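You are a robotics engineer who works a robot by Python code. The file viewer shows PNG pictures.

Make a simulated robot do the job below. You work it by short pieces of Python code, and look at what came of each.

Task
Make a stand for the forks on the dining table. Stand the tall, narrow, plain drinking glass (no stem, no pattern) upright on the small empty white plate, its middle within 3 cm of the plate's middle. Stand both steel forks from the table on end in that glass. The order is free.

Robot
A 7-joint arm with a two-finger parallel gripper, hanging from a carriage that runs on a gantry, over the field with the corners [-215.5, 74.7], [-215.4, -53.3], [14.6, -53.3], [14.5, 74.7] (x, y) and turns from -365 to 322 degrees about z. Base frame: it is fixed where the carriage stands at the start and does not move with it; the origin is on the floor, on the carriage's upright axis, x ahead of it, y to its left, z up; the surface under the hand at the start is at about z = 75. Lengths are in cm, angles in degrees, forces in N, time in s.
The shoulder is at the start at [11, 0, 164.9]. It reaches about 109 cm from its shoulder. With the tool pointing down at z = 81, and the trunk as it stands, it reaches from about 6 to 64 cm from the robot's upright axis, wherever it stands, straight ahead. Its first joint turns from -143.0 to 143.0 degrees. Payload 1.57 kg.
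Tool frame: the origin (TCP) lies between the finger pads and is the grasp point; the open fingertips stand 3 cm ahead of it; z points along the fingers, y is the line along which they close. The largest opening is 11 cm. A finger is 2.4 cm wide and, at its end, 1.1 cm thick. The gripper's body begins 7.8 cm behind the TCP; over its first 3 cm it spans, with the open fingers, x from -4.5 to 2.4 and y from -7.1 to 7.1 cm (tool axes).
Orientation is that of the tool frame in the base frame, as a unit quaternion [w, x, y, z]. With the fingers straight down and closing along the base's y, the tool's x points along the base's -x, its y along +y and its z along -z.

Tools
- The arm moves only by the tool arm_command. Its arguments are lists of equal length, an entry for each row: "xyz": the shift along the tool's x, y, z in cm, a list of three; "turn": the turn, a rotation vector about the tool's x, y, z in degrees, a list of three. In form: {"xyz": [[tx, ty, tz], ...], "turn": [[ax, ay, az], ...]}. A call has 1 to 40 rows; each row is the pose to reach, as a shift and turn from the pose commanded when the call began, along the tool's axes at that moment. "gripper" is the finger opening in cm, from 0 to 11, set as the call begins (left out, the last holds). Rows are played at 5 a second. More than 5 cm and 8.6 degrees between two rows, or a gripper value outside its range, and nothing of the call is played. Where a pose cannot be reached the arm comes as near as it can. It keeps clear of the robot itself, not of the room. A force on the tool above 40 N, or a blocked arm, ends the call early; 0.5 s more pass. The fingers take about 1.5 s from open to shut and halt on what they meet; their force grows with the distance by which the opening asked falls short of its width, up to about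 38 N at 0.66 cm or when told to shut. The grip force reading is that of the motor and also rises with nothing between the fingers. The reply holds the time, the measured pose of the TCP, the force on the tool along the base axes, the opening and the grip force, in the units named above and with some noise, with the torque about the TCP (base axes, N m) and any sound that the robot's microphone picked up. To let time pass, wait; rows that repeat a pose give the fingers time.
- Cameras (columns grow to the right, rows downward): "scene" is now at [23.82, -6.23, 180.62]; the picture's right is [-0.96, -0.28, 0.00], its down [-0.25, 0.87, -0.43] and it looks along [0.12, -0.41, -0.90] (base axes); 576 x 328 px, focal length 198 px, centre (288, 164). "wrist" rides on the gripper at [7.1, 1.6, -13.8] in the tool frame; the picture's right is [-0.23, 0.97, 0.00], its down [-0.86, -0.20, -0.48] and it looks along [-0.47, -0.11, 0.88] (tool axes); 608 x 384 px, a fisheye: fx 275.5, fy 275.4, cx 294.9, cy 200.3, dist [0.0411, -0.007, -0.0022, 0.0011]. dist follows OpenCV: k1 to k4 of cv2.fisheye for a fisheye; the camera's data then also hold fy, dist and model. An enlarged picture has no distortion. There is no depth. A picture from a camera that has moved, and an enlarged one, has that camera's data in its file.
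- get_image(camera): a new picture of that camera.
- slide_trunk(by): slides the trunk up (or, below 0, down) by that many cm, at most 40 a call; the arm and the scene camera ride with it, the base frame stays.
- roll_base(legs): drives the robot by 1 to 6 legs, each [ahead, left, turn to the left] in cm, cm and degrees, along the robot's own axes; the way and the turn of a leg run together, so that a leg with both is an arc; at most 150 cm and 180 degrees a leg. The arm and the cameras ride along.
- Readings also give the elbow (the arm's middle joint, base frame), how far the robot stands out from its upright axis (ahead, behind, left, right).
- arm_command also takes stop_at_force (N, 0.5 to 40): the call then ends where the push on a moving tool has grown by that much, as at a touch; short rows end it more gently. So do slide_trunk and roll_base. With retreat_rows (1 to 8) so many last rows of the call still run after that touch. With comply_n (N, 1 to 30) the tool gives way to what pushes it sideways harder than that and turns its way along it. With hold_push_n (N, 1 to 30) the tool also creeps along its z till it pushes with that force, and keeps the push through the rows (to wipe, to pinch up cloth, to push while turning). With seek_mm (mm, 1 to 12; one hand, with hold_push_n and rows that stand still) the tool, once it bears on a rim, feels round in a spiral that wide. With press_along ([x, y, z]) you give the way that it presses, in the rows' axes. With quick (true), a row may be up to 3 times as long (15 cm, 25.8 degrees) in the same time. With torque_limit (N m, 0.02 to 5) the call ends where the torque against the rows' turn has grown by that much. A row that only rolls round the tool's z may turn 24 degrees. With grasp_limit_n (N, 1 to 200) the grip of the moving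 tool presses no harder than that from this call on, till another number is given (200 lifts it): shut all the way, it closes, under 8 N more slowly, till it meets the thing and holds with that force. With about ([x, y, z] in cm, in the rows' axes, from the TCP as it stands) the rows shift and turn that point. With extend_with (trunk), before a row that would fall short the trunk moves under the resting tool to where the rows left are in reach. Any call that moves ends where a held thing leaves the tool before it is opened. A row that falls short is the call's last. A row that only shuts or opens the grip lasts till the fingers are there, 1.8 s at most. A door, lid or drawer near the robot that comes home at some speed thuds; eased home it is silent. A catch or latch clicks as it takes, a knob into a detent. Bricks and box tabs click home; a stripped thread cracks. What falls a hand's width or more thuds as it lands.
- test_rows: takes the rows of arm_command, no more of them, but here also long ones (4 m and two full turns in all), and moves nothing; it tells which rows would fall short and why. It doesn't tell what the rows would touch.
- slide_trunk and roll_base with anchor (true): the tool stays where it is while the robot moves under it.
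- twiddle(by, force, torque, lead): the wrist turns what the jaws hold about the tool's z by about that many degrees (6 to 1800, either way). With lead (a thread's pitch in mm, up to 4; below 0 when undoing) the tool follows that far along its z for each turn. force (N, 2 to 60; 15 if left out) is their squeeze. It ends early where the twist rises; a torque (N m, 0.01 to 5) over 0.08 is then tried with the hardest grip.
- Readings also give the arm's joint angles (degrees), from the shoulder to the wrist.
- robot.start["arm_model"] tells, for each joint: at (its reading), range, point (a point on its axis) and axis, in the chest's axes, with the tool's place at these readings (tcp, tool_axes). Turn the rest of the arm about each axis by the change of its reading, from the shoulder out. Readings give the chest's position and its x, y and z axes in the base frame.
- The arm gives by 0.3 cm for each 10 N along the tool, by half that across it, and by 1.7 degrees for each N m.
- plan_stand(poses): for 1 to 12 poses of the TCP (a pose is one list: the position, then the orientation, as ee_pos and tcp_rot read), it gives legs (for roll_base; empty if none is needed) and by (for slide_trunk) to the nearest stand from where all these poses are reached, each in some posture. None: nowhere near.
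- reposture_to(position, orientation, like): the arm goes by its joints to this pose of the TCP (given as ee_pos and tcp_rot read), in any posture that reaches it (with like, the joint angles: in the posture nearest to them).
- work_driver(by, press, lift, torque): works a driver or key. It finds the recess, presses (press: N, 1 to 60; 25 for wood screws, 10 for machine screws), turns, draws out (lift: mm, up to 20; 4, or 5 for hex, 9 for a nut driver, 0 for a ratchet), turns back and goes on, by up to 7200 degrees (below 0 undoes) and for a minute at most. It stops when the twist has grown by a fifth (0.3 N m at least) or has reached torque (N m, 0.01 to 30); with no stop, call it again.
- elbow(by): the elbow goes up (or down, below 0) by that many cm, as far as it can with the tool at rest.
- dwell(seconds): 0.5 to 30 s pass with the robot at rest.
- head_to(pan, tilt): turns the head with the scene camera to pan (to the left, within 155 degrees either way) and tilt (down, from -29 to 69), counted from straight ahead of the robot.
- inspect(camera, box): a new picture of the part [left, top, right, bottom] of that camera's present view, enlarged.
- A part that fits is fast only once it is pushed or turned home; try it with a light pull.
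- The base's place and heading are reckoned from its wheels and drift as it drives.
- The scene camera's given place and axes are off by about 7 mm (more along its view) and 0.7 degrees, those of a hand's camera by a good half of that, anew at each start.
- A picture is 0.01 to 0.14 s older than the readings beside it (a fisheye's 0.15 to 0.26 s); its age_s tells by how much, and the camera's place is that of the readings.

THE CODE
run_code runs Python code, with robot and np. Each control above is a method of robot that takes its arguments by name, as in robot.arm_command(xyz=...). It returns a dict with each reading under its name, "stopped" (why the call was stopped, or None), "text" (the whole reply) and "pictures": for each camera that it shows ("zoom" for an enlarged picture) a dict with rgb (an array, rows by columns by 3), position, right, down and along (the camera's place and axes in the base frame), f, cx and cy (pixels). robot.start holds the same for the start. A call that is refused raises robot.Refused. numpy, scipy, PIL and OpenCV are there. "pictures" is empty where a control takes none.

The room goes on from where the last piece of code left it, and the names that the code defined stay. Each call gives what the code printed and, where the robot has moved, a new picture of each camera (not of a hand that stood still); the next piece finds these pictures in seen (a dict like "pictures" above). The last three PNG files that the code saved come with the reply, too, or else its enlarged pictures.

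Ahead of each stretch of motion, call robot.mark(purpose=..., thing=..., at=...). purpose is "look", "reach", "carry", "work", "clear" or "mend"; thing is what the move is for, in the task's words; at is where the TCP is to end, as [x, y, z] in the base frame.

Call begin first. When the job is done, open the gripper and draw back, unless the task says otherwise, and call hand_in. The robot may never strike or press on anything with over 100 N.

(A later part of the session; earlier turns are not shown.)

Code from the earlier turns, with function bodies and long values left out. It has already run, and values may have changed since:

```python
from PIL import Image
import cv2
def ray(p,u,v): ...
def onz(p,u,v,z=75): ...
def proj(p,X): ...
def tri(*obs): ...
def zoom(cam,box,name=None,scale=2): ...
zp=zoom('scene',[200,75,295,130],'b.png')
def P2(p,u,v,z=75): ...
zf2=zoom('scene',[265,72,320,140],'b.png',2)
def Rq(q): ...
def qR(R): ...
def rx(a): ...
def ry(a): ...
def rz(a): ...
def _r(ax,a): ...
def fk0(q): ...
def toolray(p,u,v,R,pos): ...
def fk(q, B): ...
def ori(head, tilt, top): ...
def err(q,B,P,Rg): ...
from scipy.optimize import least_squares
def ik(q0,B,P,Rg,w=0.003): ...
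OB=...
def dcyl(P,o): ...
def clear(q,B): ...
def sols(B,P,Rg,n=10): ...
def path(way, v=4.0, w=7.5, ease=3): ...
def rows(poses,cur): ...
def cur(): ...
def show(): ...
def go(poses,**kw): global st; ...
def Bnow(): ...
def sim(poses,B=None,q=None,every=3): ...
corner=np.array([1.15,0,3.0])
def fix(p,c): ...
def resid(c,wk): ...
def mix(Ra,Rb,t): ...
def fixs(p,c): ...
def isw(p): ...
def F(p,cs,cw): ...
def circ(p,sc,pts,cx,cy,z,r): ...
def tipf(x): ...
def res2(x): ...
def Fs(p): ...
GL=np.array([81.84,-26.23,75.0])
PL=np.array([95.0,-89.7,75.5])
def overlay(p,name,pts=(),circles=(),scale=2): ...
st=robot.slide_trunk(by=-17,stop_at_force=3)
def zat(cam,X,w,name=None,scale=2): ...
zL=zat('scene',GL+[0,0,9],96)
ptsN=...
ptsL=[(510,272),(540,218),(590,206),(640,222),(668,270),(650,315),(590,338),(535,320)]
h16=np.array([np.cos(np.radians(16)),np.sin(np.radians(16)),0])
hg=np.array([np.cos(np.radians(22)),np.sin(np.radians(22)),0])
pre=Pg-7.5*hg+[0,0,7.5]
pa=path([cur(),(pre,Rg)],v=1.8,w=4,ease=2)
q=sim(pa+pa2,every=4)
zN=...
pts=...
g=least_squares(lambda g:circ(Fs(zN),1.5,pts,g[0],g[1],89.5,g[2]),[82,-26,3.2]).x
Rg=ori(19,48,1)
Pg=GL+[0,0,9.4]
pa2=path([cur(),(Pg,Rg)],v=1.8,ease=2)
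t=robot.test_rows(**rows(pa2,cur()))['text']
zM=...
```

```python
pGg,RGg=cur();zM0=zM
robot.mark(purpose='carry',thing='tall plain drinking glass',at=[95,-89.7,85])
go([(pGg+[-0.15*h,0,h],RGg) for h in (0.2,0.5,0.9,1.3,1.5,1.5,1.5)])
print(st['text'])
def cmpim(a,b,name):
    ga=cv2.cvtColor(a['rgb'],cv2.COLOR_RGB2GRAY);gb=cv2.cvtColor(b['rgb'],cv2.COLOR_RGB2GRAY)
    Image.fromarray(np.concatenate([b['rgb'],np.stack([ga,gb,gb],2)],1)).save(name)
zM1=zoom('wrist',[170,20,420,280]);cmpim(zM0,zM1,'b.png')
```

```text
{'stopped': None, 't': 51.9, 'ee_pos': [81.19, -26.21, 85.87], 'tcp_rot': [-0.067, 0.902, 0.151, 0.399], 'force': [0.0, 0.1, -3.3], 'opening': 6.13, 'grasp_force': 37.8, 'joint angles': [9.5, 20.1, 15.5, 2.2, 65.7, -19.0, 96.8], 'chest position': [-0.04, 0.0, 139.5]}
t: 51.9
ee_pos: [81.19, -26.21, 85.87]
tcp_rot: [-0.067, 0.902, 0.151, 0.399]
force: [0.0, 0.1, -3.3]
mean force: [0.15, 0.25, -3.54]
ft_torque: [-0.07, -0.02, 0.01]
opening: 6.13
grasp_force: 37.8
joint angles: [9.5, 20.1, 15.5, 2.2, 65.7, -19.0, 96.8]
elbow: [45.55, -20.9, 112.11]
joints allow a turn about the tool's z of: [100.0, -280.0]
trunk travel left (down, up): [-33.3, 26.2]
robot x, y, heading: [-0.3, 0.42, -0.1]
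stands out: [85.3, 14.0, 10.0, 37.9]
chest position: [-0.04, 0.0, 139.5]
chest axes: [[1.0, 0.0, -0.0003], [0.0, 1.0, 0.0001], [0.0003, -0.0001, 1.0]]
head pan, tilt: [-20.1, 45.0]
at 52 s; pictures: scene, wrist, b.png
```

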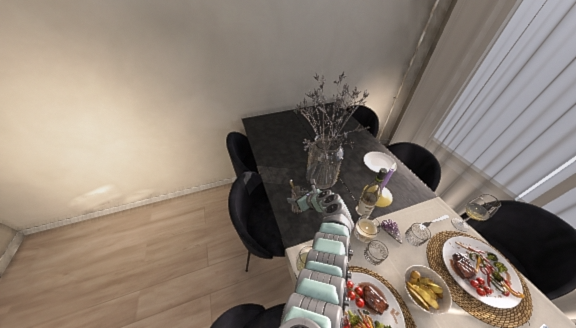

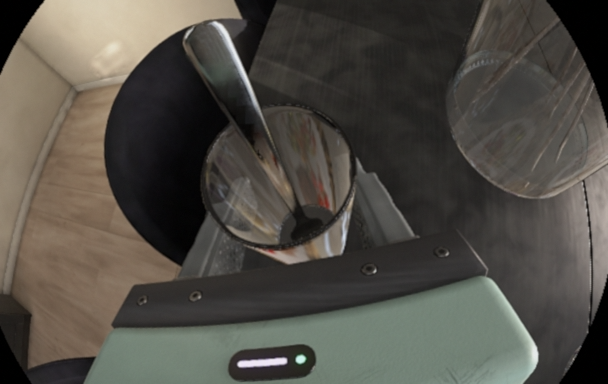

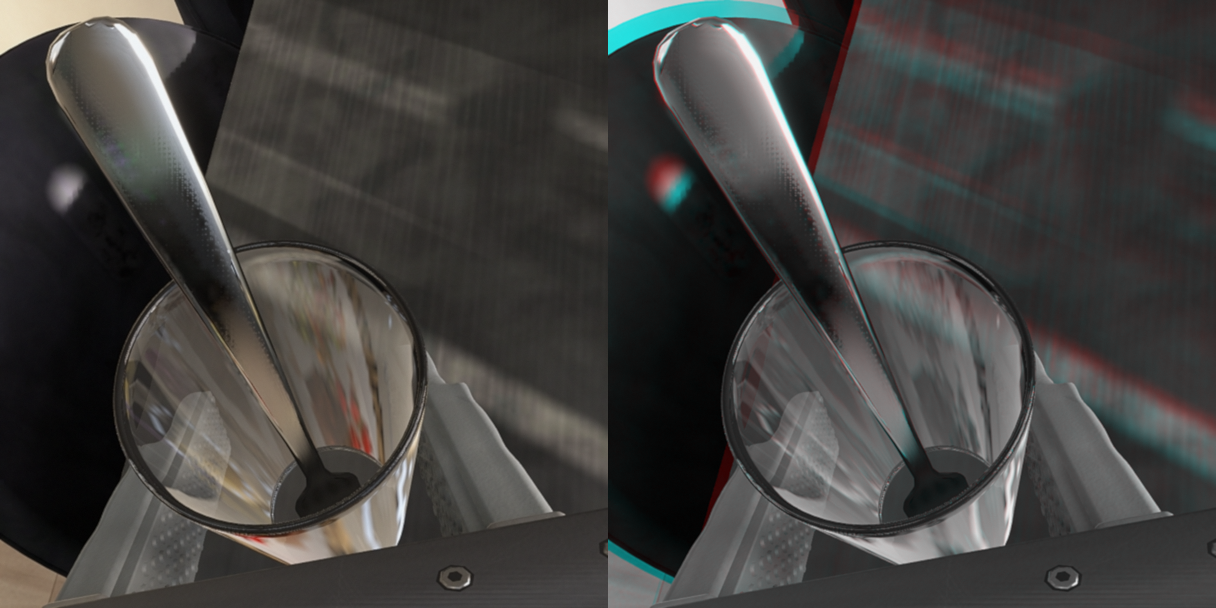

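```python
OB['cglass']=(58,-51.6,5.5,85);OB['wineA']=(45.3,-100,4.6,96.5);OB['tumbA']=(47.9,-73,4.1,82.5);OB['tumbB']=(47.8,-49.2,4.1,82.5)
Pm=np.array([52.5,-48,102.5])
p,R=cur()
pb=path([cur(),(p+[-4,-2.5,5.5],RGg),(np.array([66,-37,99.5]),RGg),(Pm,RGg)],v=2.2,ease=4)
q2=sim(pb)
print(fk(q2,Bnow())[2][:,2])
for cz,turn in((139.5,0),):
    sh=np.array([14.5,-53.3,0]);Rp=_r(2,-12)@RGg
    pc=path([(Pm+sh,RGg),(np.array([84,-96,97]),Rp),(PL+[0,0,9.3+8],Rp)],v=2.5)
    q3=sim(pc,(14.5,-53.3,0,139.5),q2)
    print(clear(q3,(14.5,-53.3,0,131.5)))
    print(fk(q3,(14.5,-53.3,0,131.5))[2][8:])
print([clear(q2,(14.5*t,-53.3*t,0,139.5))[0] for t in np.linspace(0,1,8)])
print(robot.test_rows(**rows(pb[::2]+[(P-sh,R) for P,R in pc],cur()))['text'])
```

```text
0 [ 81. -26.  86.] [  9.  20.  16.   2.  66. -19.  97.] 0.0 [('wineB', 7.8), ('twig2', 10.1)]
3 [ 79. -28.  89.] [ -1.  18.  24.   4.  73. -22. 101.] 0.0 [('wineB', 9.5), ('twig2', 11.3)]
6 [ 75. -30.  94.] [ -8.  16.  32.   5.  83. -24. 105.] 0.0 [('wineB', 10.9), ('bottle', 14.2)]
9 [ 70. -34.  97.] [ -7.  14.  36.   7.  90. -27. 108.] 0.0 [('wineB', 11.1), ('bottle', 11.4)]
12 [ 66. -37. 100.] [  3.  13.  36.  10.  94. -28. 111.] 0.0 [('bottle', 9.7), ('wineB', 12.9)]
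15 [ 61. -41. 101.] [ 11.  14.  36.  10.  94. -31. 108.] 0.0 [('bottle', 10.1), ('cglass', 14.6)]
18 [ 56. -45. 102.] [ 19.  16.  35.   9.  91. -33. 103.] 0.0 [('bottle', 12.7), ('cglass', 14.8)]
21 [ 53. -48. 102.] [ 24.  17.  34.   9.  86. -34.  99.] 0.0 [('bottle', 13.4), ('cglass', 15.0)]
22 [ 52. -48. 103.] [ 25.  17.  33.   9.  86. -34.  98.] 0.0 [('bottle', 13.5), ('cglass', 15.0)]
[148.   139.5  133.29 127.92 123.88 120.51 118.92 118.14 118.18 119.04 120.7  122.24 121.3  118.09 114.08 102.5 ]
0 [  68. -101.  102.] [ 24.  17.  33.   9.  86. -34.  99.] 0.0 [('wineA', 11.9), ('bottle', 25.3)]
3 [  73. -100.  101.] [ 19.  17.  33.   9.  85. -31. 103.] 0.0 [('wineA', 13.2), ('candle', 22.3)]
6 [ 79. -98.  99.] [ 12.  16.  31.   8.  81. -28. 109.] 0.0 [('wineA', 15.7), ('candle', 17.4)]
9 [ 86. -95.  96.] [  9.  17.  28.   7.  73. -24. 113.] 0.0 [('candle', 14.2), ('wineA', 16.9)]
12 [ 92. -92.  94.] [ 11.  20.  21.   5.  64. -22. 112.] 0.0 [('candle', 13.2), ('bottle', 15.3)]
15 [ 95. -90.  93.] [ 14.  21.  17.   4.  59. -20. 111.] 0.0 [('candle', 12.7), ('twig3', 13.4)]
[('candle', 8.5), ('bottle', 11.0)]
[[ 54.48 -73.53 108.71]
 [ 58.79 -78.25 107.54]
 [ 63.24 -82.93 106.82]
 [ 67.35 -87.25 106.15]
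 [ 72.53 -90.48 103.9 ]
 [ 77.82 -91.87 100.39]
 [ 82.25 -91.31  96.38]
 [ 95.   -89.7   84.8 ]]
[('bottle', 13.5), ('bottle', 8.5), ('bottle', 6.7), ('bottle', 9.4), ('candle', 10.6), ('wineA', 12.0), ('wineA', 10.5), ('wineA', 11.8)]
every row is in reach
at 52 s; pictures: scene, wrist
```

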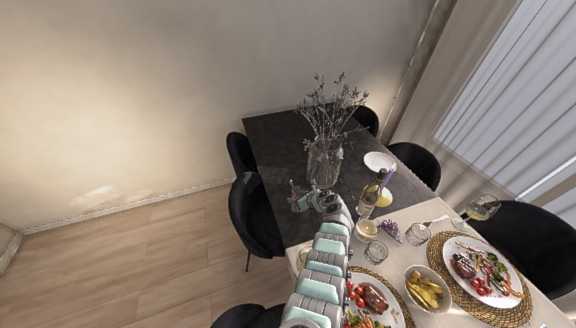

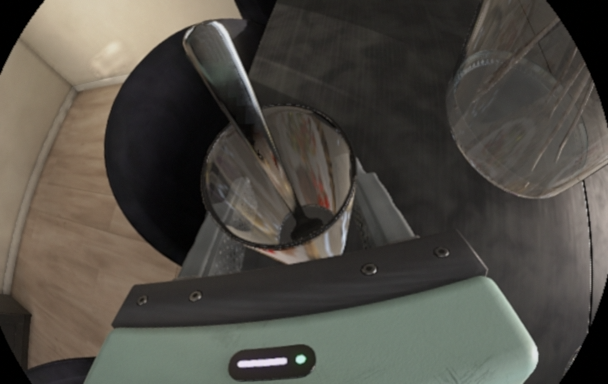

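```python
Pm=np.array([51.5,-47,102.5])
pb=path([cur(),(p+[-4,-2.5,5.5],RGg),(np.array([66,-37,99.5]),RGg),(Pm,RGg)],v=2.2,ease=4)
t=robot.test_rows(**rows(pb,cur()))['text'];print(t)
if t=='every row is in reach':
    go(pb)
    zM1=zoom('wrist',[170,20,420,280]);cmpim(zM0,zM1,'b.png')
    q2=np.array(st['joint angles'])
    print([clear(q2,(14.5*t,-53.3*t,0,139.5))[0] for t in np.linspace(0,1,12)])
```

```text
every row is in reach
{'stopped': None, 't': 57.0, 'ee_pos': [51.49, -47.02, 102.4], 'tcp_rot': [-0.066, 0.901, 0.151, 0.402], 'force': [1.0, 0.4, -2.7], 'opening': 6.13, 'grasp_force': 38.3, 'joint angles': [35.9, 15.2, 29.1, 13.4, 89.0, -34.1, 107.5], 'chest position': [-0.02, 0.01, 139.5]}
[('bottle', 15.0), ('bottle', 11.4), ('bottle', 8.8), ('bottle', 7.5), ('bottle', 7.9), ('bottle', 10.0), ('candle', 11.0), ('candle', 11.8), ('wineA', 11.7), ('wineA', 10.4), ('wineA', 10.1), ('wineA', 10.9)]
at 57 s; pictures: scene, wrist, b.png
```

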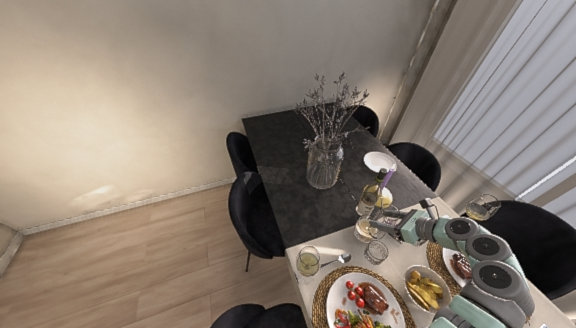

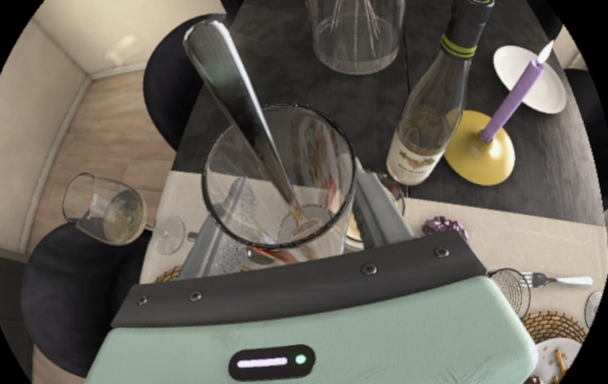

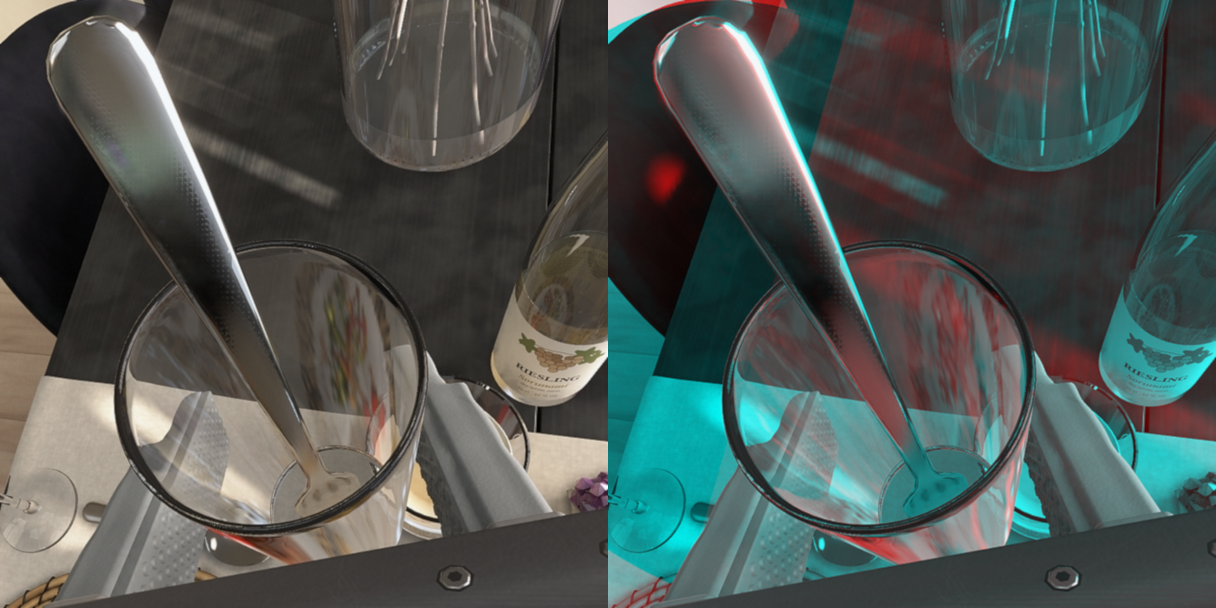

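```python
Wm=Fs(seen['wrist'])
b,e=tri((Fs(zp),402/2,495/2),(Wm,460,42));print('bottle ring',b,e)
fl,e2=tri((Fs(zp),204,119),(Wm,553,41));print('flame',fl,e2)
if np.linalg.norm(b-[68.7,-58.7,101.1])<1.5 and np.linalg.norm(fl-[73.6,-71.2,101.9])<2.5:
    st=robot.roll_base(legs=[[14.2,-52.8,0]]);print(st['text'])
    zM1=zoom('wrist',[170,20,420,280]);cmpim(zM0,zM1,'b.png')
    zP=zat('scene',PL,140);overlay(zP,'a.png',[fl],[(95.06,-89.72,76.21,10.05)])
```

```text
bottle ring [ 68.66 -58.8  101.15] [0.18, 0.18]
flame [ 74.48 -72.33 100.51] [0.02, 0.02]
t: 94.0
ee_pos: [65.81, -100.0, 102.47]
tcp_rot: [-0.066, 0.901, 0.151, 0.402]
force: [-0.1, 0.1, -2.8]
ft_torque: [-0.02, -0.04, 0.02]
opening: 6.13
grasp_force: 37.5
joint angles: [35.9, 15.2, 29.1, 13.5, 89.0, -34.0, 107.6]
elbow: [34.91, -88.48, 116.66]
trunk travel left (down, up): [-33.3, 26.2]
robot x, y, heading: [14.28, -53.12, 0.0]
stands out: [55.8, 14.0, 10.6, 59.1]
chest position: [14.22, -53.03, 139.37]
chest axes: [[1.0, -0.0002, -0.0002], [0.0002, 1.0, 0.0003], [0.0002, -0.0003, 1.0]]
head pan, tilt: [-20.1, 45.0]
at 94 s; pictures: scene, wrist, b.png, a.png
```

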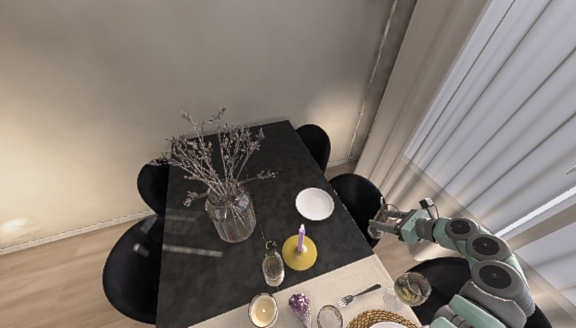

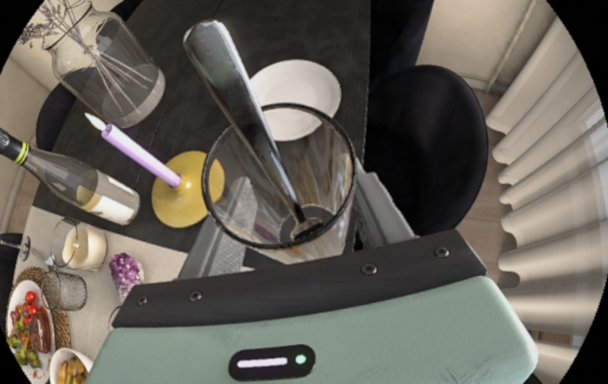

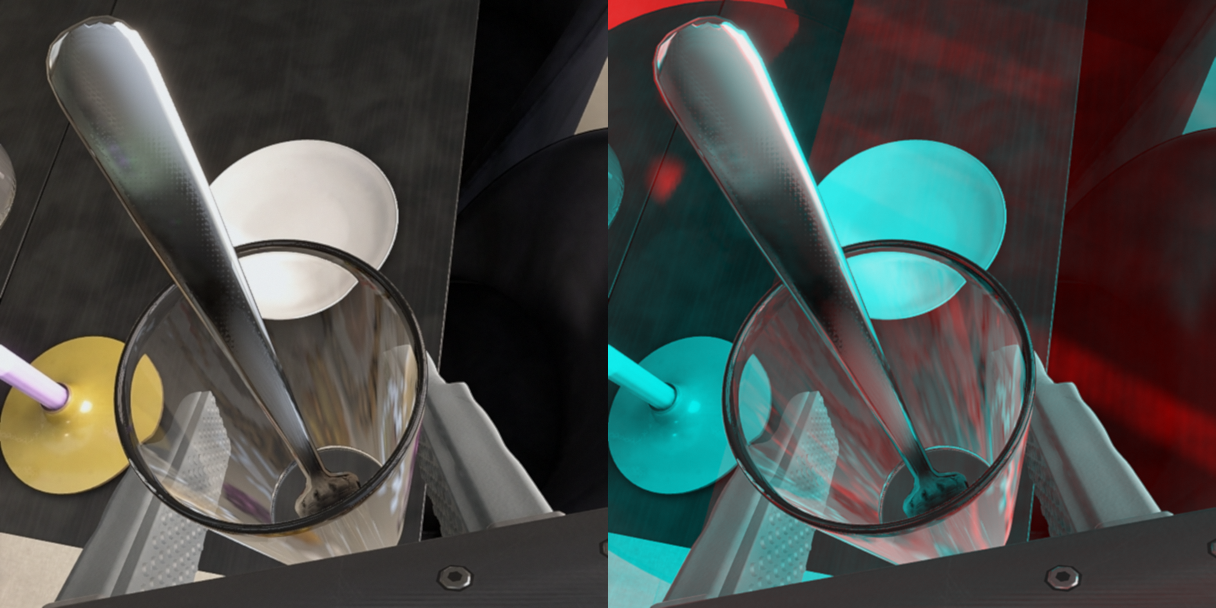

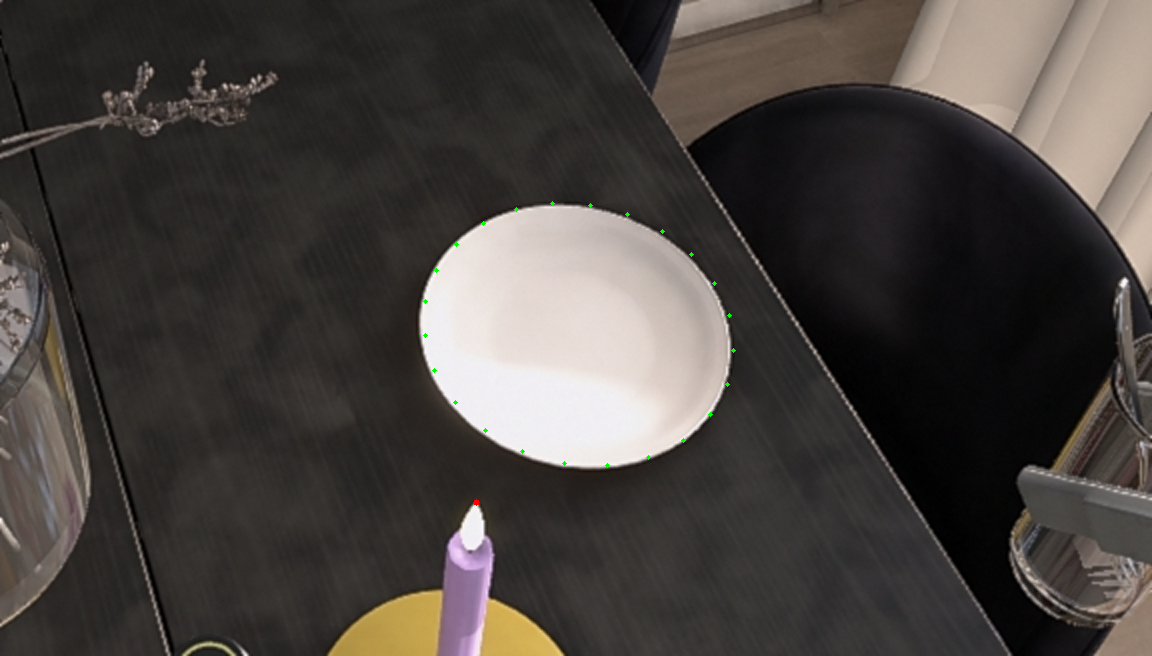

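```python
pW=[(210,178),(250,150),(305,140),(360,153),(391,185),(398,215),(382,260),(345,293),(290,319)]
pS=[(419,320),(450,248),(560,204),(660,233),(715,290),(732,350),(700,428),(595,469),(490,440),(440,390)]
g=least_squares(lambda g:np.r_[circ(Fs(zM1),1,pW,*g),circ(Fs(zP),2,pS,*g)],[95,-89.7,76.3,10]);print(g.x,g.fun.std())
PL=np.array([g.x[0],g.x[1],75.6])
zQ=zoom('scene',[305,255,440,328],'a.png')
```

```text
[ 94.2  -88.94  77.49   9.97] 0.12654597929207903
at 94 s; pictures: a.png
```

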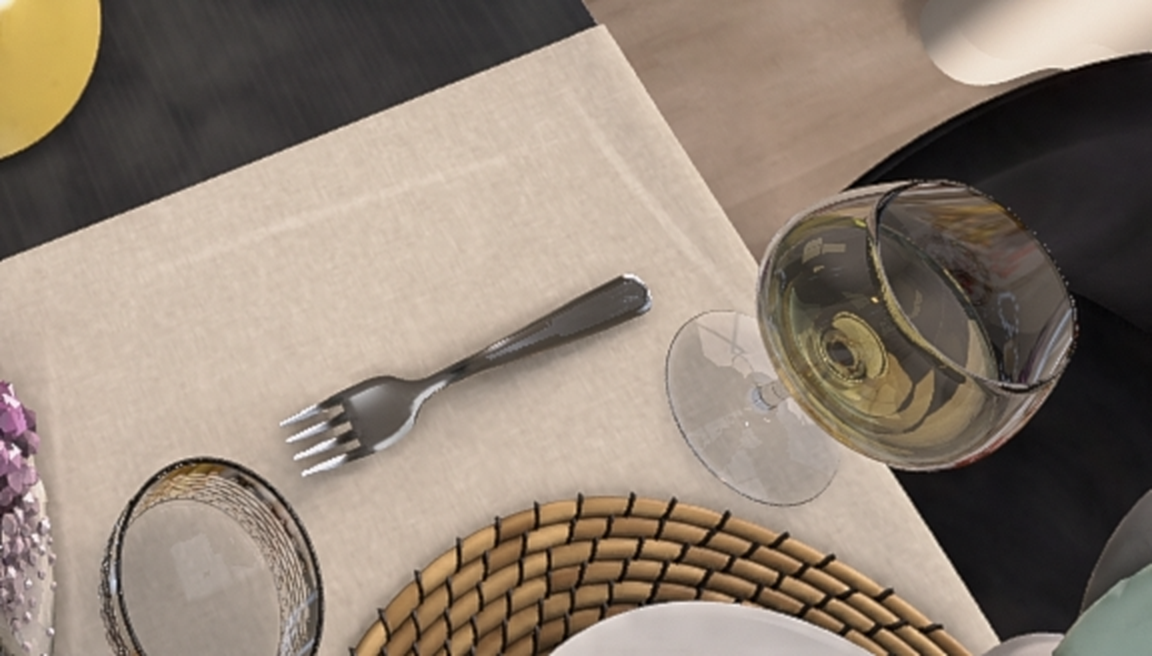

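```python
PL=np.array([94.3,-89.05,75.6])
zQf=Fs(zQ)
print('fork2',[P2(zQf,u,v,z) for u,v,z in[(648,287,75.2),(470,365,76.1),(420,390,75.9),(352,427,75.3),(291,450,75.9),(279,426,75.9),(302,474,75.9)]])
print('wineA',P2(zQf,755,408,75.1),[P2(zQf,972,288,h) for h in(94,96,98)])
g=least_squares(lambda g:np.r_[circ(zQf,2,[(110,580),(135,492),(205,456),(280,495),(325,600)],*g),circ(Fs(zf2),2,[(406,527),(470,475),(535,527),(470,581)],*g)],[48,-73,82,4]).x;print('tumbler',g)
OB['candle']=(74.4,-72.2,1.8,102)
for dh in(-12,-7):
  for up in(5,7):
    Rp=_r(2,dh)@RGg
    pc=path([cur(),(np.array([83,-95,97]),Rp),(PL+[0,0,9.3+up],Rp)],v=2.2,ease=4)
    q3=sim(pc,every=40);B=Bnow()
    print(dh,up,clear(q3,(B[0],B[1],0,B[3]-up)),robot.test_rows(**rows(pc+[(pc[-1][0]-[0,0,1.5],Rp)],cur()))['text'])
```

```text
fork2 [array([ 51.38, -98.49,  75.2 ]), array([ 51.44, -88.39,  76.1 ]), array([ 51.39, -85.77,  75.9 ]), array([ 51.25, -82.3 ,  75.3 ]), array([ 51.37, -79.13,  75.9 ]), array([ 52.33, -79.07,  75.9 ]), array([ 50.44, -79.14,  75.9 ])]
wineA [  45.76 -100.01   75.1 ] [array([  45.77, -101.03,   94.  ]), array([ 45.73, -99.76,  96.  ]), array([ 45.68, -98.49,  98.  ])]
tumbler [ 47.99 -72.42  82.73   4.07]
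0 [  66. -100.  102.] [ 36.  15.  29.  14.  89. -34. 108.] 0.0 [('wineA', 11.0), ('candle', 24.6)]
19 [ 94. -89.  90.] [ 21.  20.  12.   5.  56. -19. 113.] 0.0 [('candle', 11.5), ('twig3', 13.0)]
-12 5 [('candle', 9.1), ('bottle', 12.1)] every row is in reach
0 [  66. -100.  102.] [ 36.  15.  29.  14.  89. -34. 108.] 0.0 [('wineA', 10.9), ('candle', 24.6)]
18 [ 94. -89.  92.] [ 18.  19.  15.   6.  57. -20. 116.] 0.0 [('candle', 12.1), ('twig3', 13.0)]
-12 7 [('candle', 8.9), ('bottle', 11.9)] every row is in reach
0 [  66. -100.  102.] [ 36.  15.  29.  14.  89. -34. 108.] 0.0 [('wineA', 11.0), ('candle', 24.6)]
19 [ 94. -89.  90.] [ 29.  22.   8.   3.  54. -19. 104.] 0.0 [('candle', 12.5), ('twig3', 13.8)]
-7 5 [('candle', 10.5), ('bottle', 13.5)] every row is in reach
0 [  66. -100.  102.] [ 36.  15.  29.  14.  89. -34. 108.] 0.0 [('wineA', 10.9), ('candle', 24.6)]
18 [ 94. -89.  92.] [ 24.  21.  11.   4.  55. -21. 108.] 0.0 [('candle', 12.5), ('twig3', 13.8)]
-7 7 [('candle', 10.0), ('bottle', 12.7)] every row is in reach
at 94 s; pictures: scene, wrist
```

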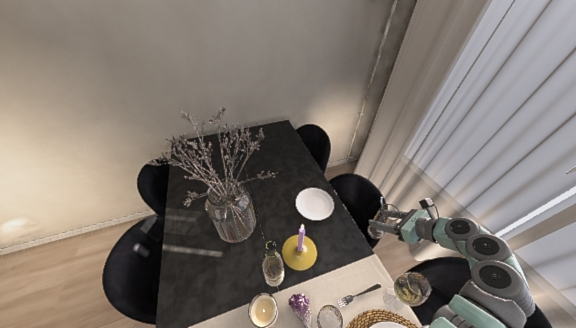

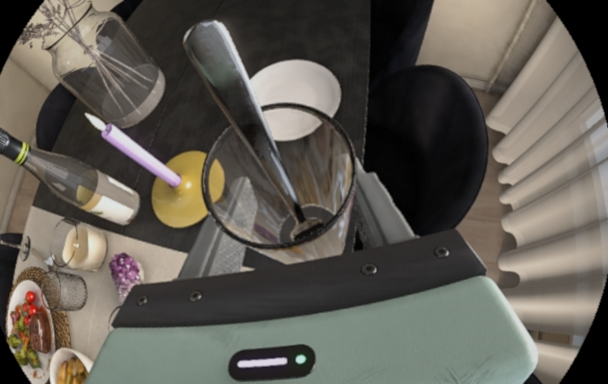

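```python
Rp=_r(2,-8)@RGg
gb=RGg.T@(np.array([81.45,-26.15,75.0])-pGg)   # glass bottom in tool frame
Pp=PL+[0,0,7]-Rp@gb
pc=path([cur(),(np.array([83,-95,97]),Rp),(Pp,Rp)],v=2.2,ease=4)
t=robot.test_rows(**rows(pc,cur()))['text'];print(t)
robot.mark(purpose='carry',thing='tall plain drinking glass',at=(Pp-[0,0,7]).round(1).tolist())
if t=='every row is in reach':
    go(pc)
    p,R=cur();print(p+R@gb,R@RGg.T@[0,0,1]);B=Bnow();print(clear(np.array(st['joint angles']),(B[0],B[1],0,B[3]-7.5)))
    zM2=zoom('wrist',[190,100,420,300]);overlay(zM2,'b.png',[PL],[(94.3,-89.05,77.4,9.97)],1.5)
    zP=zat('scene',PL,140);overlay(zP,'a.png',[PL],[(94.3,-89.05,77.4,9.97)])
```

```text
every row is in reach
{'stopped': None, 't': 99.0, 'ee_pos': [94.54, -89.16, 91.79], 'tcp_rot': [-0.04, 0.909, 0.089, 0.405], 'force': [-0.3, -0.5, -3.0], 'opening': 6.13, 'grasp_force': 38.0, 'joint angles': [19.0, 22.2, 14.2, 2.4, 58.5, -19.9, 103.5], 'chest position': [14.21, -53.05, 139.37]}
[ 94.39 -89.14  82.48] [-0. -0.  1.]
[('candle', 9.5), ('bottle', 11.9)]
at 99 s; pictures: scene, wrist, b.png, a.png
```

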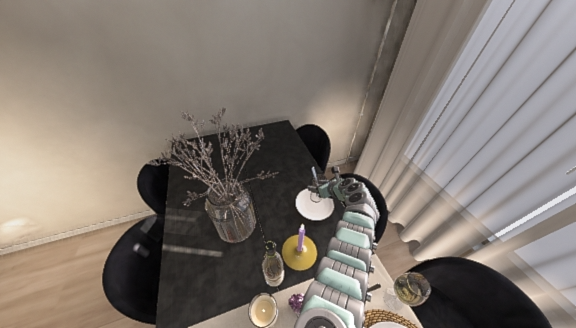

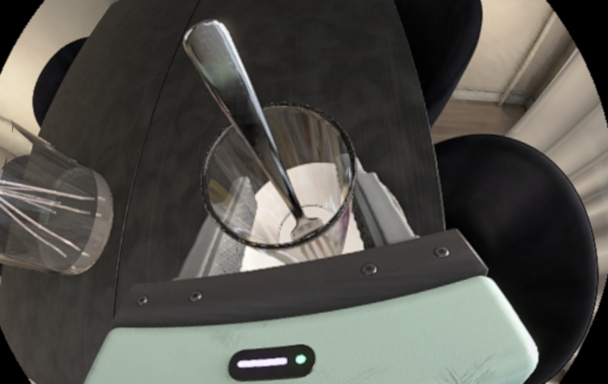

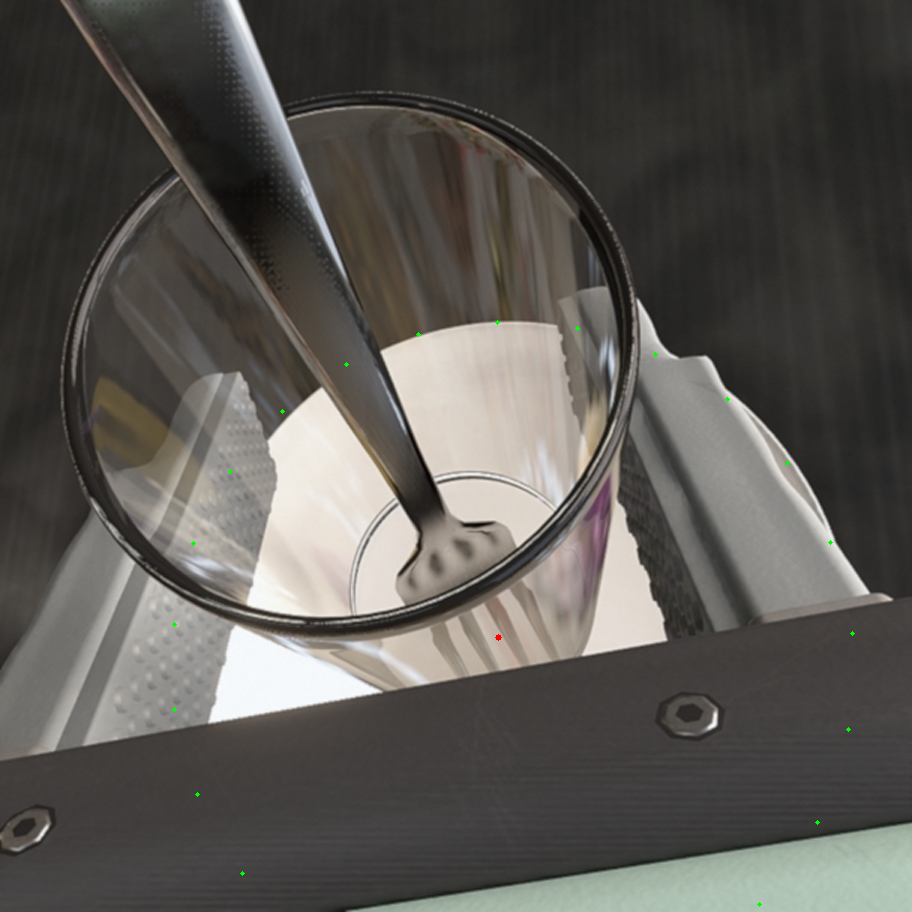

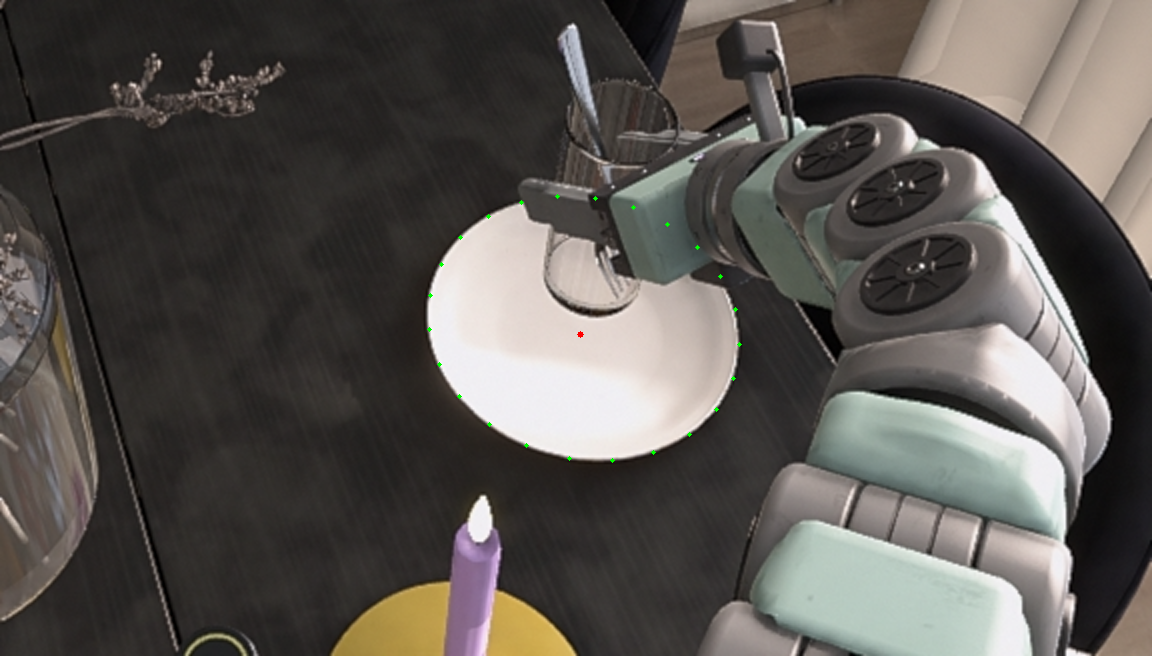

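```python
st=robot.slide_trunk(by=-5.8,stop_at_force=4);show()
p,R=cur();print(p+R@gb)
if st['stopped'] is None:
    go([(p-np.array([0,0,0.15*i]),R) for i in range(1,13)],stop_at_force=3.0)
p,R=cur();print(p+R@gb);print(st['text'])
zM1=zoom('wrist',[170,20,420,280]);cmpim(zM0,zM1,'b.png')
```

```text
{'stopped': None, 't': 103.1, 'ee_pos': [94.59, -89.16, 86.2], 'tcp_rot': [-0.04, 0.909, 0.089, 0.405], 'force': [-0.4, 0.4, -3.6], 'opening': 6.13, 'grasp_force': 37.5, 'joint angles': [19.2, 22.1, 14.1, 2.7, 58.3, -20.0, 104.0], 'chest position': [14.23, -52.99, 133.63]}
[ 94.44 -89.14  76.89]
{'stopped': "stopped in row 10: the force on the tool changed by as much as was asked; the commanded pose now lies on the row's line, as far along as the tool got", 't': 105.8, 'ee_pos': [94.35, -89.09, 85.03], 'tcp_rot': [-0.04, 0.909, 0.089, 0.405], 'force': [0.0, 0.9, -2.5], 'opening': 6.13, 'grasp_force': 38.1, 'joint angles': [21.6, 22.4, 12.4, 1.8, 58.1, -19.2, 101.7], 'chest position': [14.23, -52.98, 133.62]}
[ 94.2  -89.07  75.72]
t: 105.8
ee_pos: [94.35, -89.09, 85.03]
tcp_rot: [-0.04, 0.909, 0.089, 0.405]
force: [0.0, 0.9, -2.5]
ft_torque: [0.01, -0.03, 0.01]
opening: 6.13
grasp_force: 38.1
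joint angles: [21.6, 22.4, 12.4, 1.8, 58.1, -19.2, 101.7]
elbow: [59.23, -79.68, 109.83]
joints allow a turn about the tool's z of: [90.0, -280.0]
trunk travel left (down, up): [-27.5, 32.0]
robot x, y, heading: [14.28, -53.12, 0.0]
stands out: [84.0, 14.0, 10.0, 45.4]
chest position: [14.23, -52.98, 133.62]
chest axes: [[1.0, -0.0002, -0.0002], [0.0002, 1.0, 0.0001], [0.0002, -0.0001, 1.0]]
head pan, tilt: [-20.1, 45.0]
stopped in row 10: the force on the tool changed by as much as was asked; the commanded pose now lies on the row's line, as far along as the tool got
at 106 s; pictures: scene, wrist, b.png
```

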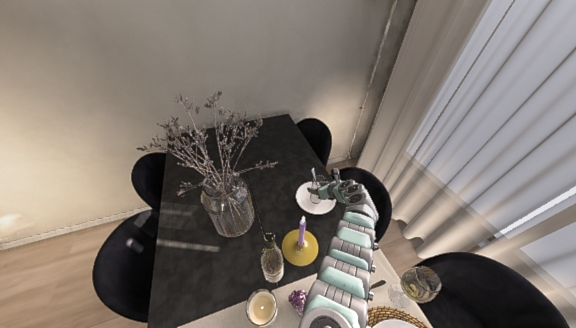

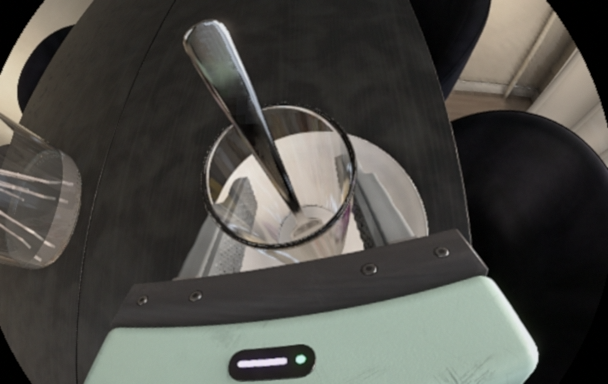

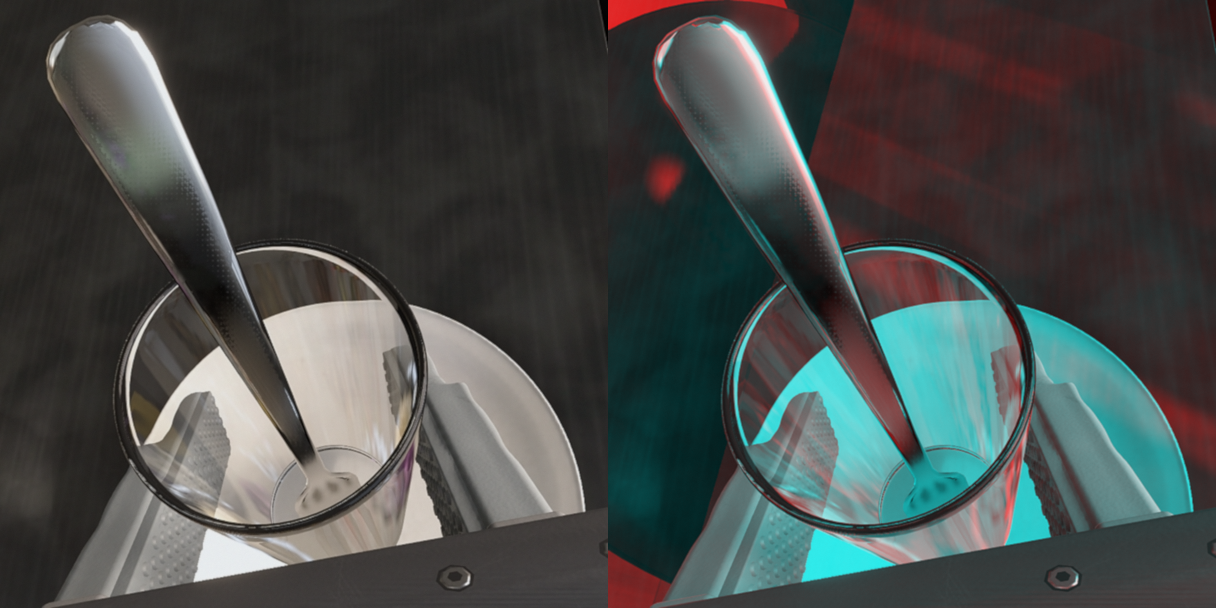

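```python
OB['wineA']=(45.75,-100,4.6,96.2);OB['tumbA']=(48,-72.5,4.1,82.8)
GP=np.array([94.2,-89.07,75.65])
p,R=cur();B=Bnow()
Rf2=ori(-90,15,0)
G2=np.array([51.35,-82.4,75.0])-Rf2@corner;pre2=G2+[0,-1.5,6.5]
for up in (20,24):
    B2=(B[0],B[1],0,B[3]+up);p1=p+[0,0,up]
    pa=path([(p1,R),(np.array([74,-91,106]),mix(R,Rf2,.45)),(np.array([57,-86,99]),mix(R,Rf2,.88)),(pre2,Rf2)],v=3.5,w=6)
    print('up',up);q=sim(pa+[(G2,Rf2)],B2)
    Ri2=ori(14,64,1);end2=Rf2.T@(np.array([51.38,-98.5,75.15])-G2)
    Pi2=GP+[-1.5,-1,19.5]-Ri2@end2
    pb=path([(G2,Rf2),(G2+[1,0,6],Rf2),(np.array([59,-85,97]),mix(Rf2,Ri2,.12)),(np.array([73,-91,108]),mix(Rf2,Ri2,.55)),(Pi2,Ri2)],v=3.5,w=6)
    q=sim(pb,B2,q);print(clear(q,(B[0],B[1],0,B2[3]-17)))
    print(robot.test_rows(**rows([(P-[0,0,up],R_) for P,R_ in pa[::2]+[(G2,Rf2)]+pb[::2]+pb[-1:]],cur()))['text'])
```

```text
up 20
0 [ 94. -89. 105.] [ 19.  22.  14.   2.  59. -20. 102.] 0.0 [('twig3', 14.2), ('candle', 15.1)]
3 [ 87. -90. 106.] [  9.  20.  23.   5.  59. -25.  97.] 0.0 [('candle', 14.4), ('twig3', 18.7)]
6 [ 79. -91. 106.] [  0.  16.  32.   8.  64. -29.  90.] 0.0 [('candle', 15.5), ('twig3', 22.6)]
9 [ 71. -91. 106.] [  4.  11.  36.  14.  72. -32.  91.] 0.0 [('candle', 14.9), ('wineA', 21.3)]
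12 [ 63. -88. 103.] [ 18.   7.  36.  22.  74. -33.  94.] 0.0 [('wineA', 15.3), ('candle', 15.4)]
15 [ 57. -86.  99.] [ 24.   3.  36.  27.  67. -33.  91.] 0.0 [('wineA', 11.1), ('candle', 14.6)]
18 [ 53. -85.  90.] [ 17.  -2.  34.  26.  54. -30.  88.] 0.0 [('tumbA', 8.7), ('wineA', 9.7)]
21 [ 51. -84.  85.] [ 10.  -3.  31.  24.  45. -28.  86.] 0.0 [('tumbA', 5.8), ('wineA', 9.6)]
22 [ 51. -83.  78.] [  1.  -3.  25.  20.  36. -25.  86.] 0.0 [('tumbA', 2.8), ('wineA', 11.1)]
0 [ 51. -83.  79.] [  2.  -3.  26.  21.  37. -25.  86.] 0.0 [('tumbA', 3.5), ('wineA', 11.1)]
3 [ 53. -83.  86.] [ 12.  -2.  31.  25.  48. -29.  89.] 0.0 [('tumbA', 5.8), ('wineA', 11.5)]
6 [ 58. -85.  95.] [ 20.   2.  34.  26.  61. -32.  90.] 0.0 [('candle', 11.9), ('wineA', 12.5)]
9 [ 63. -87. 101.] [ 23.   6.  32.  24.  69. -34.  89.] 0.0 [('candle', 14.4), ('wineA', 15.2)]
12 [ 68. -90. 106.] [ 25.  11.  28.  19.  70. -34.  89.] 0.0 [('candle', 14.9), ('wineA', 19.1)]
15 [ 74. -91. 108.] [ 26.  13.  24.  16.  71. -33.  93.] 0.0 [('candle', 15.7), ('wineA', 22.7)]
18 [ 81. -91. 110.] [ 27.  15.  20.  13.  72. -29.  99.] 0.0 [('candle', 17.3), ('twig3', 21.6)]
21 [ 89. -90. 111.] [ 28.  17.  15.  10.  74. -25. 102.] 0.0 [('candle', 16.9), ('twig3', 18.6)]
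24 [ 93. -90. 111.] [ 29.  18.  12.   8.  76. -22. 101.] 0.0 [('twig3', 16.9), ('candle', 17.1)]
[('wineA', 11.5), ('candle', 12.0)]
every row is in reach
up 24
0 [ 94. -89. 109.] [ 19.  22.  14.   2.  58. -20. 101.] 0.0 [('twig3', 14.6), ('candle', 17.4)]
3 [ 87. -90. 108.] [ 11.  20.  22.   5.  59. -24.  96.] 0.0 [('candle', 16.2), ('twig3', 18.9)]
6 [ 79. -91. 107.] [  3.  16.  30.   7.  62. -28.  88.] 0.0 [('candle', 15.7), ('twig3', 22.6)]
9 [ 71. -91. 105.] [ -2.  10.  36.  11.  72. -30.  85.] 0.0 [('candle', 14.9), ('wineA', 20.9)]
12 [ 63. -88. 103.] [ 12.   5.  36.  20.  72. -31.  91.] 0.0 [('wineA', 15.2), ('candle', 15.4)]
15 [ 57. -86.  99.] [ 17.   1.  36.  25.  64. -31.  90.] 0.0 [('wineA', 11.1), ('candle', 14.6)]
18 [ 53. -85.  90.] [  9.  -3.  32.  23.  51. -27.  88.] 0.0 [('tumbA', 8.7), ('wineA', 9.7)]
21 [ 51. -84.  85.] [  2.  -3.  29.  21.  43. -25.  86.] 0.0 [('tumbA', 5.8), ('wineA', 9.6)]
22 [ 51. -83.  78.] [ -5.  -2.  23.  17.  34. -22.  84.] 0.0 [('tumbA', 2.8), ('wineA', 11.1)]
0 [ 51. -83.  79.] [ -4.  -3.  24.  18.  35. -22.  85.] 0.0 [('tumbA', 3.5), ('wineA', 11.1)]
3 [ 53. -83.  86.] [  4.  -3.  29.  22.  45. -26.  89.] 0.0 [('tumbA', 5.8), ('wineA', 11.5)]
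6 [ 58. -85.  95.] [ 13.   1.  33.  24.  59. -30.  88.] 0.0 [('candle', 11.9), ('wineA', 12.5)]
9 [ 63. -87. 101.] [ 18.   5.  32.  21.  67. -31.  87.] 0.0 [('candle', 14.4), ('wineA', 15.2)]
12 [ 68. -90. 106.] [ 21.  10.  29.  18.  70. -32.  85.] 0.0 [('candle', 14.9), ('wineA', 19.1)]
15 [ 74. -91. 108.] [ 23.  13.  25.  14.  70. -31.  88.] 0.0 [('candle', 15.7), ('wineA', 22.7)]
18 [ 81. -91. 110.] [ 25.  15.  20.  11.  72. -28.  92.] 0.0 [('candle', 17.3), ('twig3', 21.6)]
21 [ 89. -90. 111.] [ 28.  17.  14.   8.  75. -23.  93.] 0.0 [('candle', 16.9), ('twig3', 18.6)]
24 [ 93. -90. 111.] [ 32.  19.  10.   5.  77. -21.  90.] 0.0 [('twig3', 16.9), ('candle', 17.1)]
[('candle', 12.0), ('wineA', 12.6)]
every row is in reach
at 106 s; pictures: scene, wrist
```

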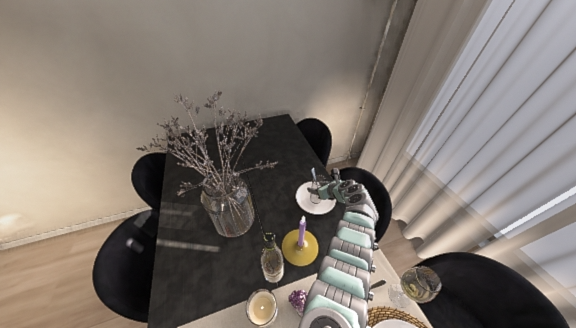

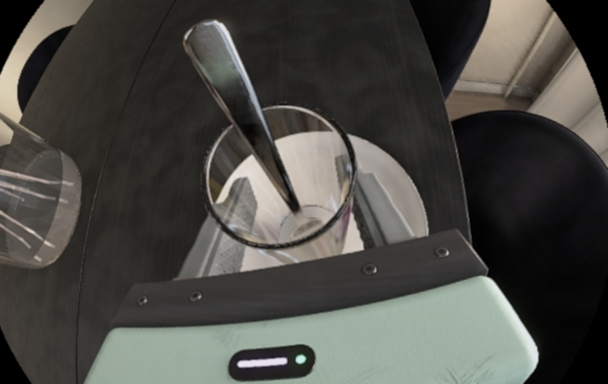

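```python
p,R=cur()
robot.mark(purpose='clear',thing='tall plain drinking glass',at=(p+[0,0,24]).round(1).tolist())
go([(p-[0,0,0.08],R)],gripper=10)
zM1=zoom('wrist',[170,20,420,280]);cmpim(zM0,zM1,'b.png')
```

```text
{'stopped': None, 't': 107.7, 'ee_pos': [94.43, -88.97, 84.83], 'tcp_rot': [-0.041, 0.909, 0.09, 0.405], 'force': [-0.1, 0.5, 0.0], 'opening': 9.92, 'grasp_force': 0.0, 'joint angles': [21.2, 22.3, 12.6, 1.9, 58.3, -19.3, 101.9], 'chest position': [14.24, -52.97, 133.63]}
at 108 s; pictures: scene, wrist, b.png
```

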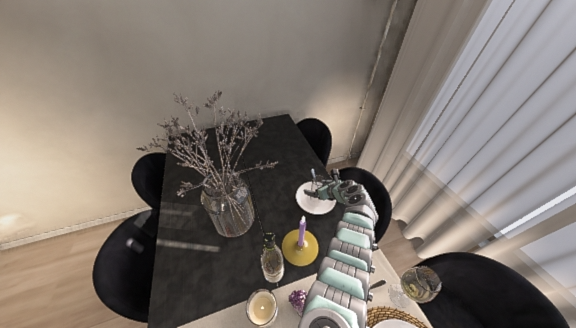

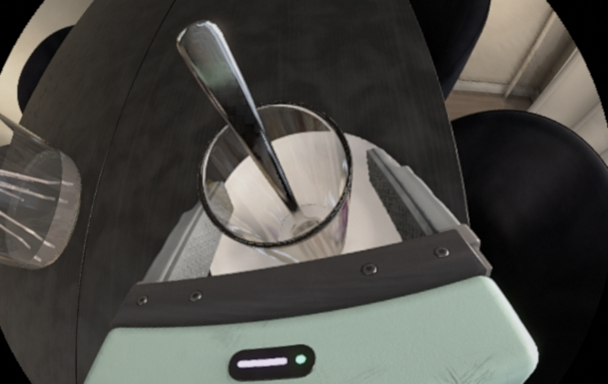

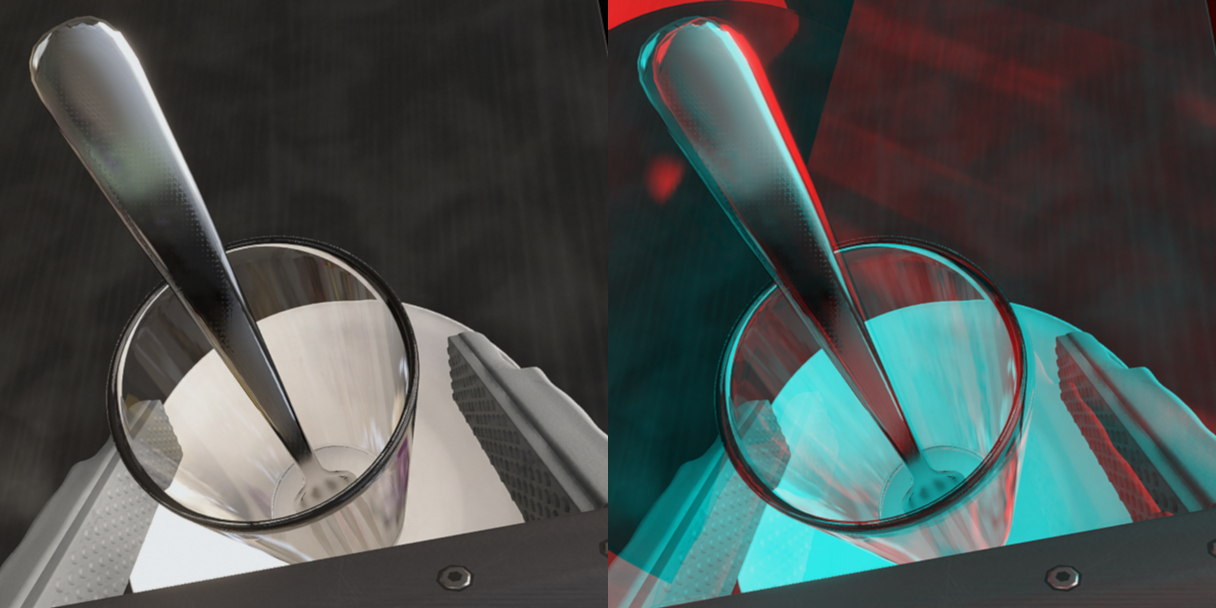

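```python
zR0=zM1
st=robot.slide_trunk(by=24);show()
zR=zat('wrist',GP+[1,0,14],170);overlay(zR,'b.png',[],[(*GP[:2],90.15,3.25),(94.3,-89.05,77.4,9.97)],1.5)
zS=zat('scene',GP+[0,0,7],96);overlay(zS,'a.png',[],[(*GP[:2],90.15,3.25),(*GP[:2],75.65,3.2),(94.3,-89.05,77.4,9.97)])
```

```text
{'stopped': None, 't': 111.6, 'ee_pos': [94.4, -89.13, 108.87], 'tcp_rot': [-0.041, 0.909, 0.089, 0.405], 'force': [0.0, -0.1, -0.4], 'opening': 9.92, 'grasp_force': 0.1, 'joint angles': [21.3, 22.4, 12.6, 1.8, 58.3, -19.2, 101.5], 'chest position': [14.31, -52.99, 157.5]}
at 112 s; pictures: scene, wrist, b.png, a.png
```

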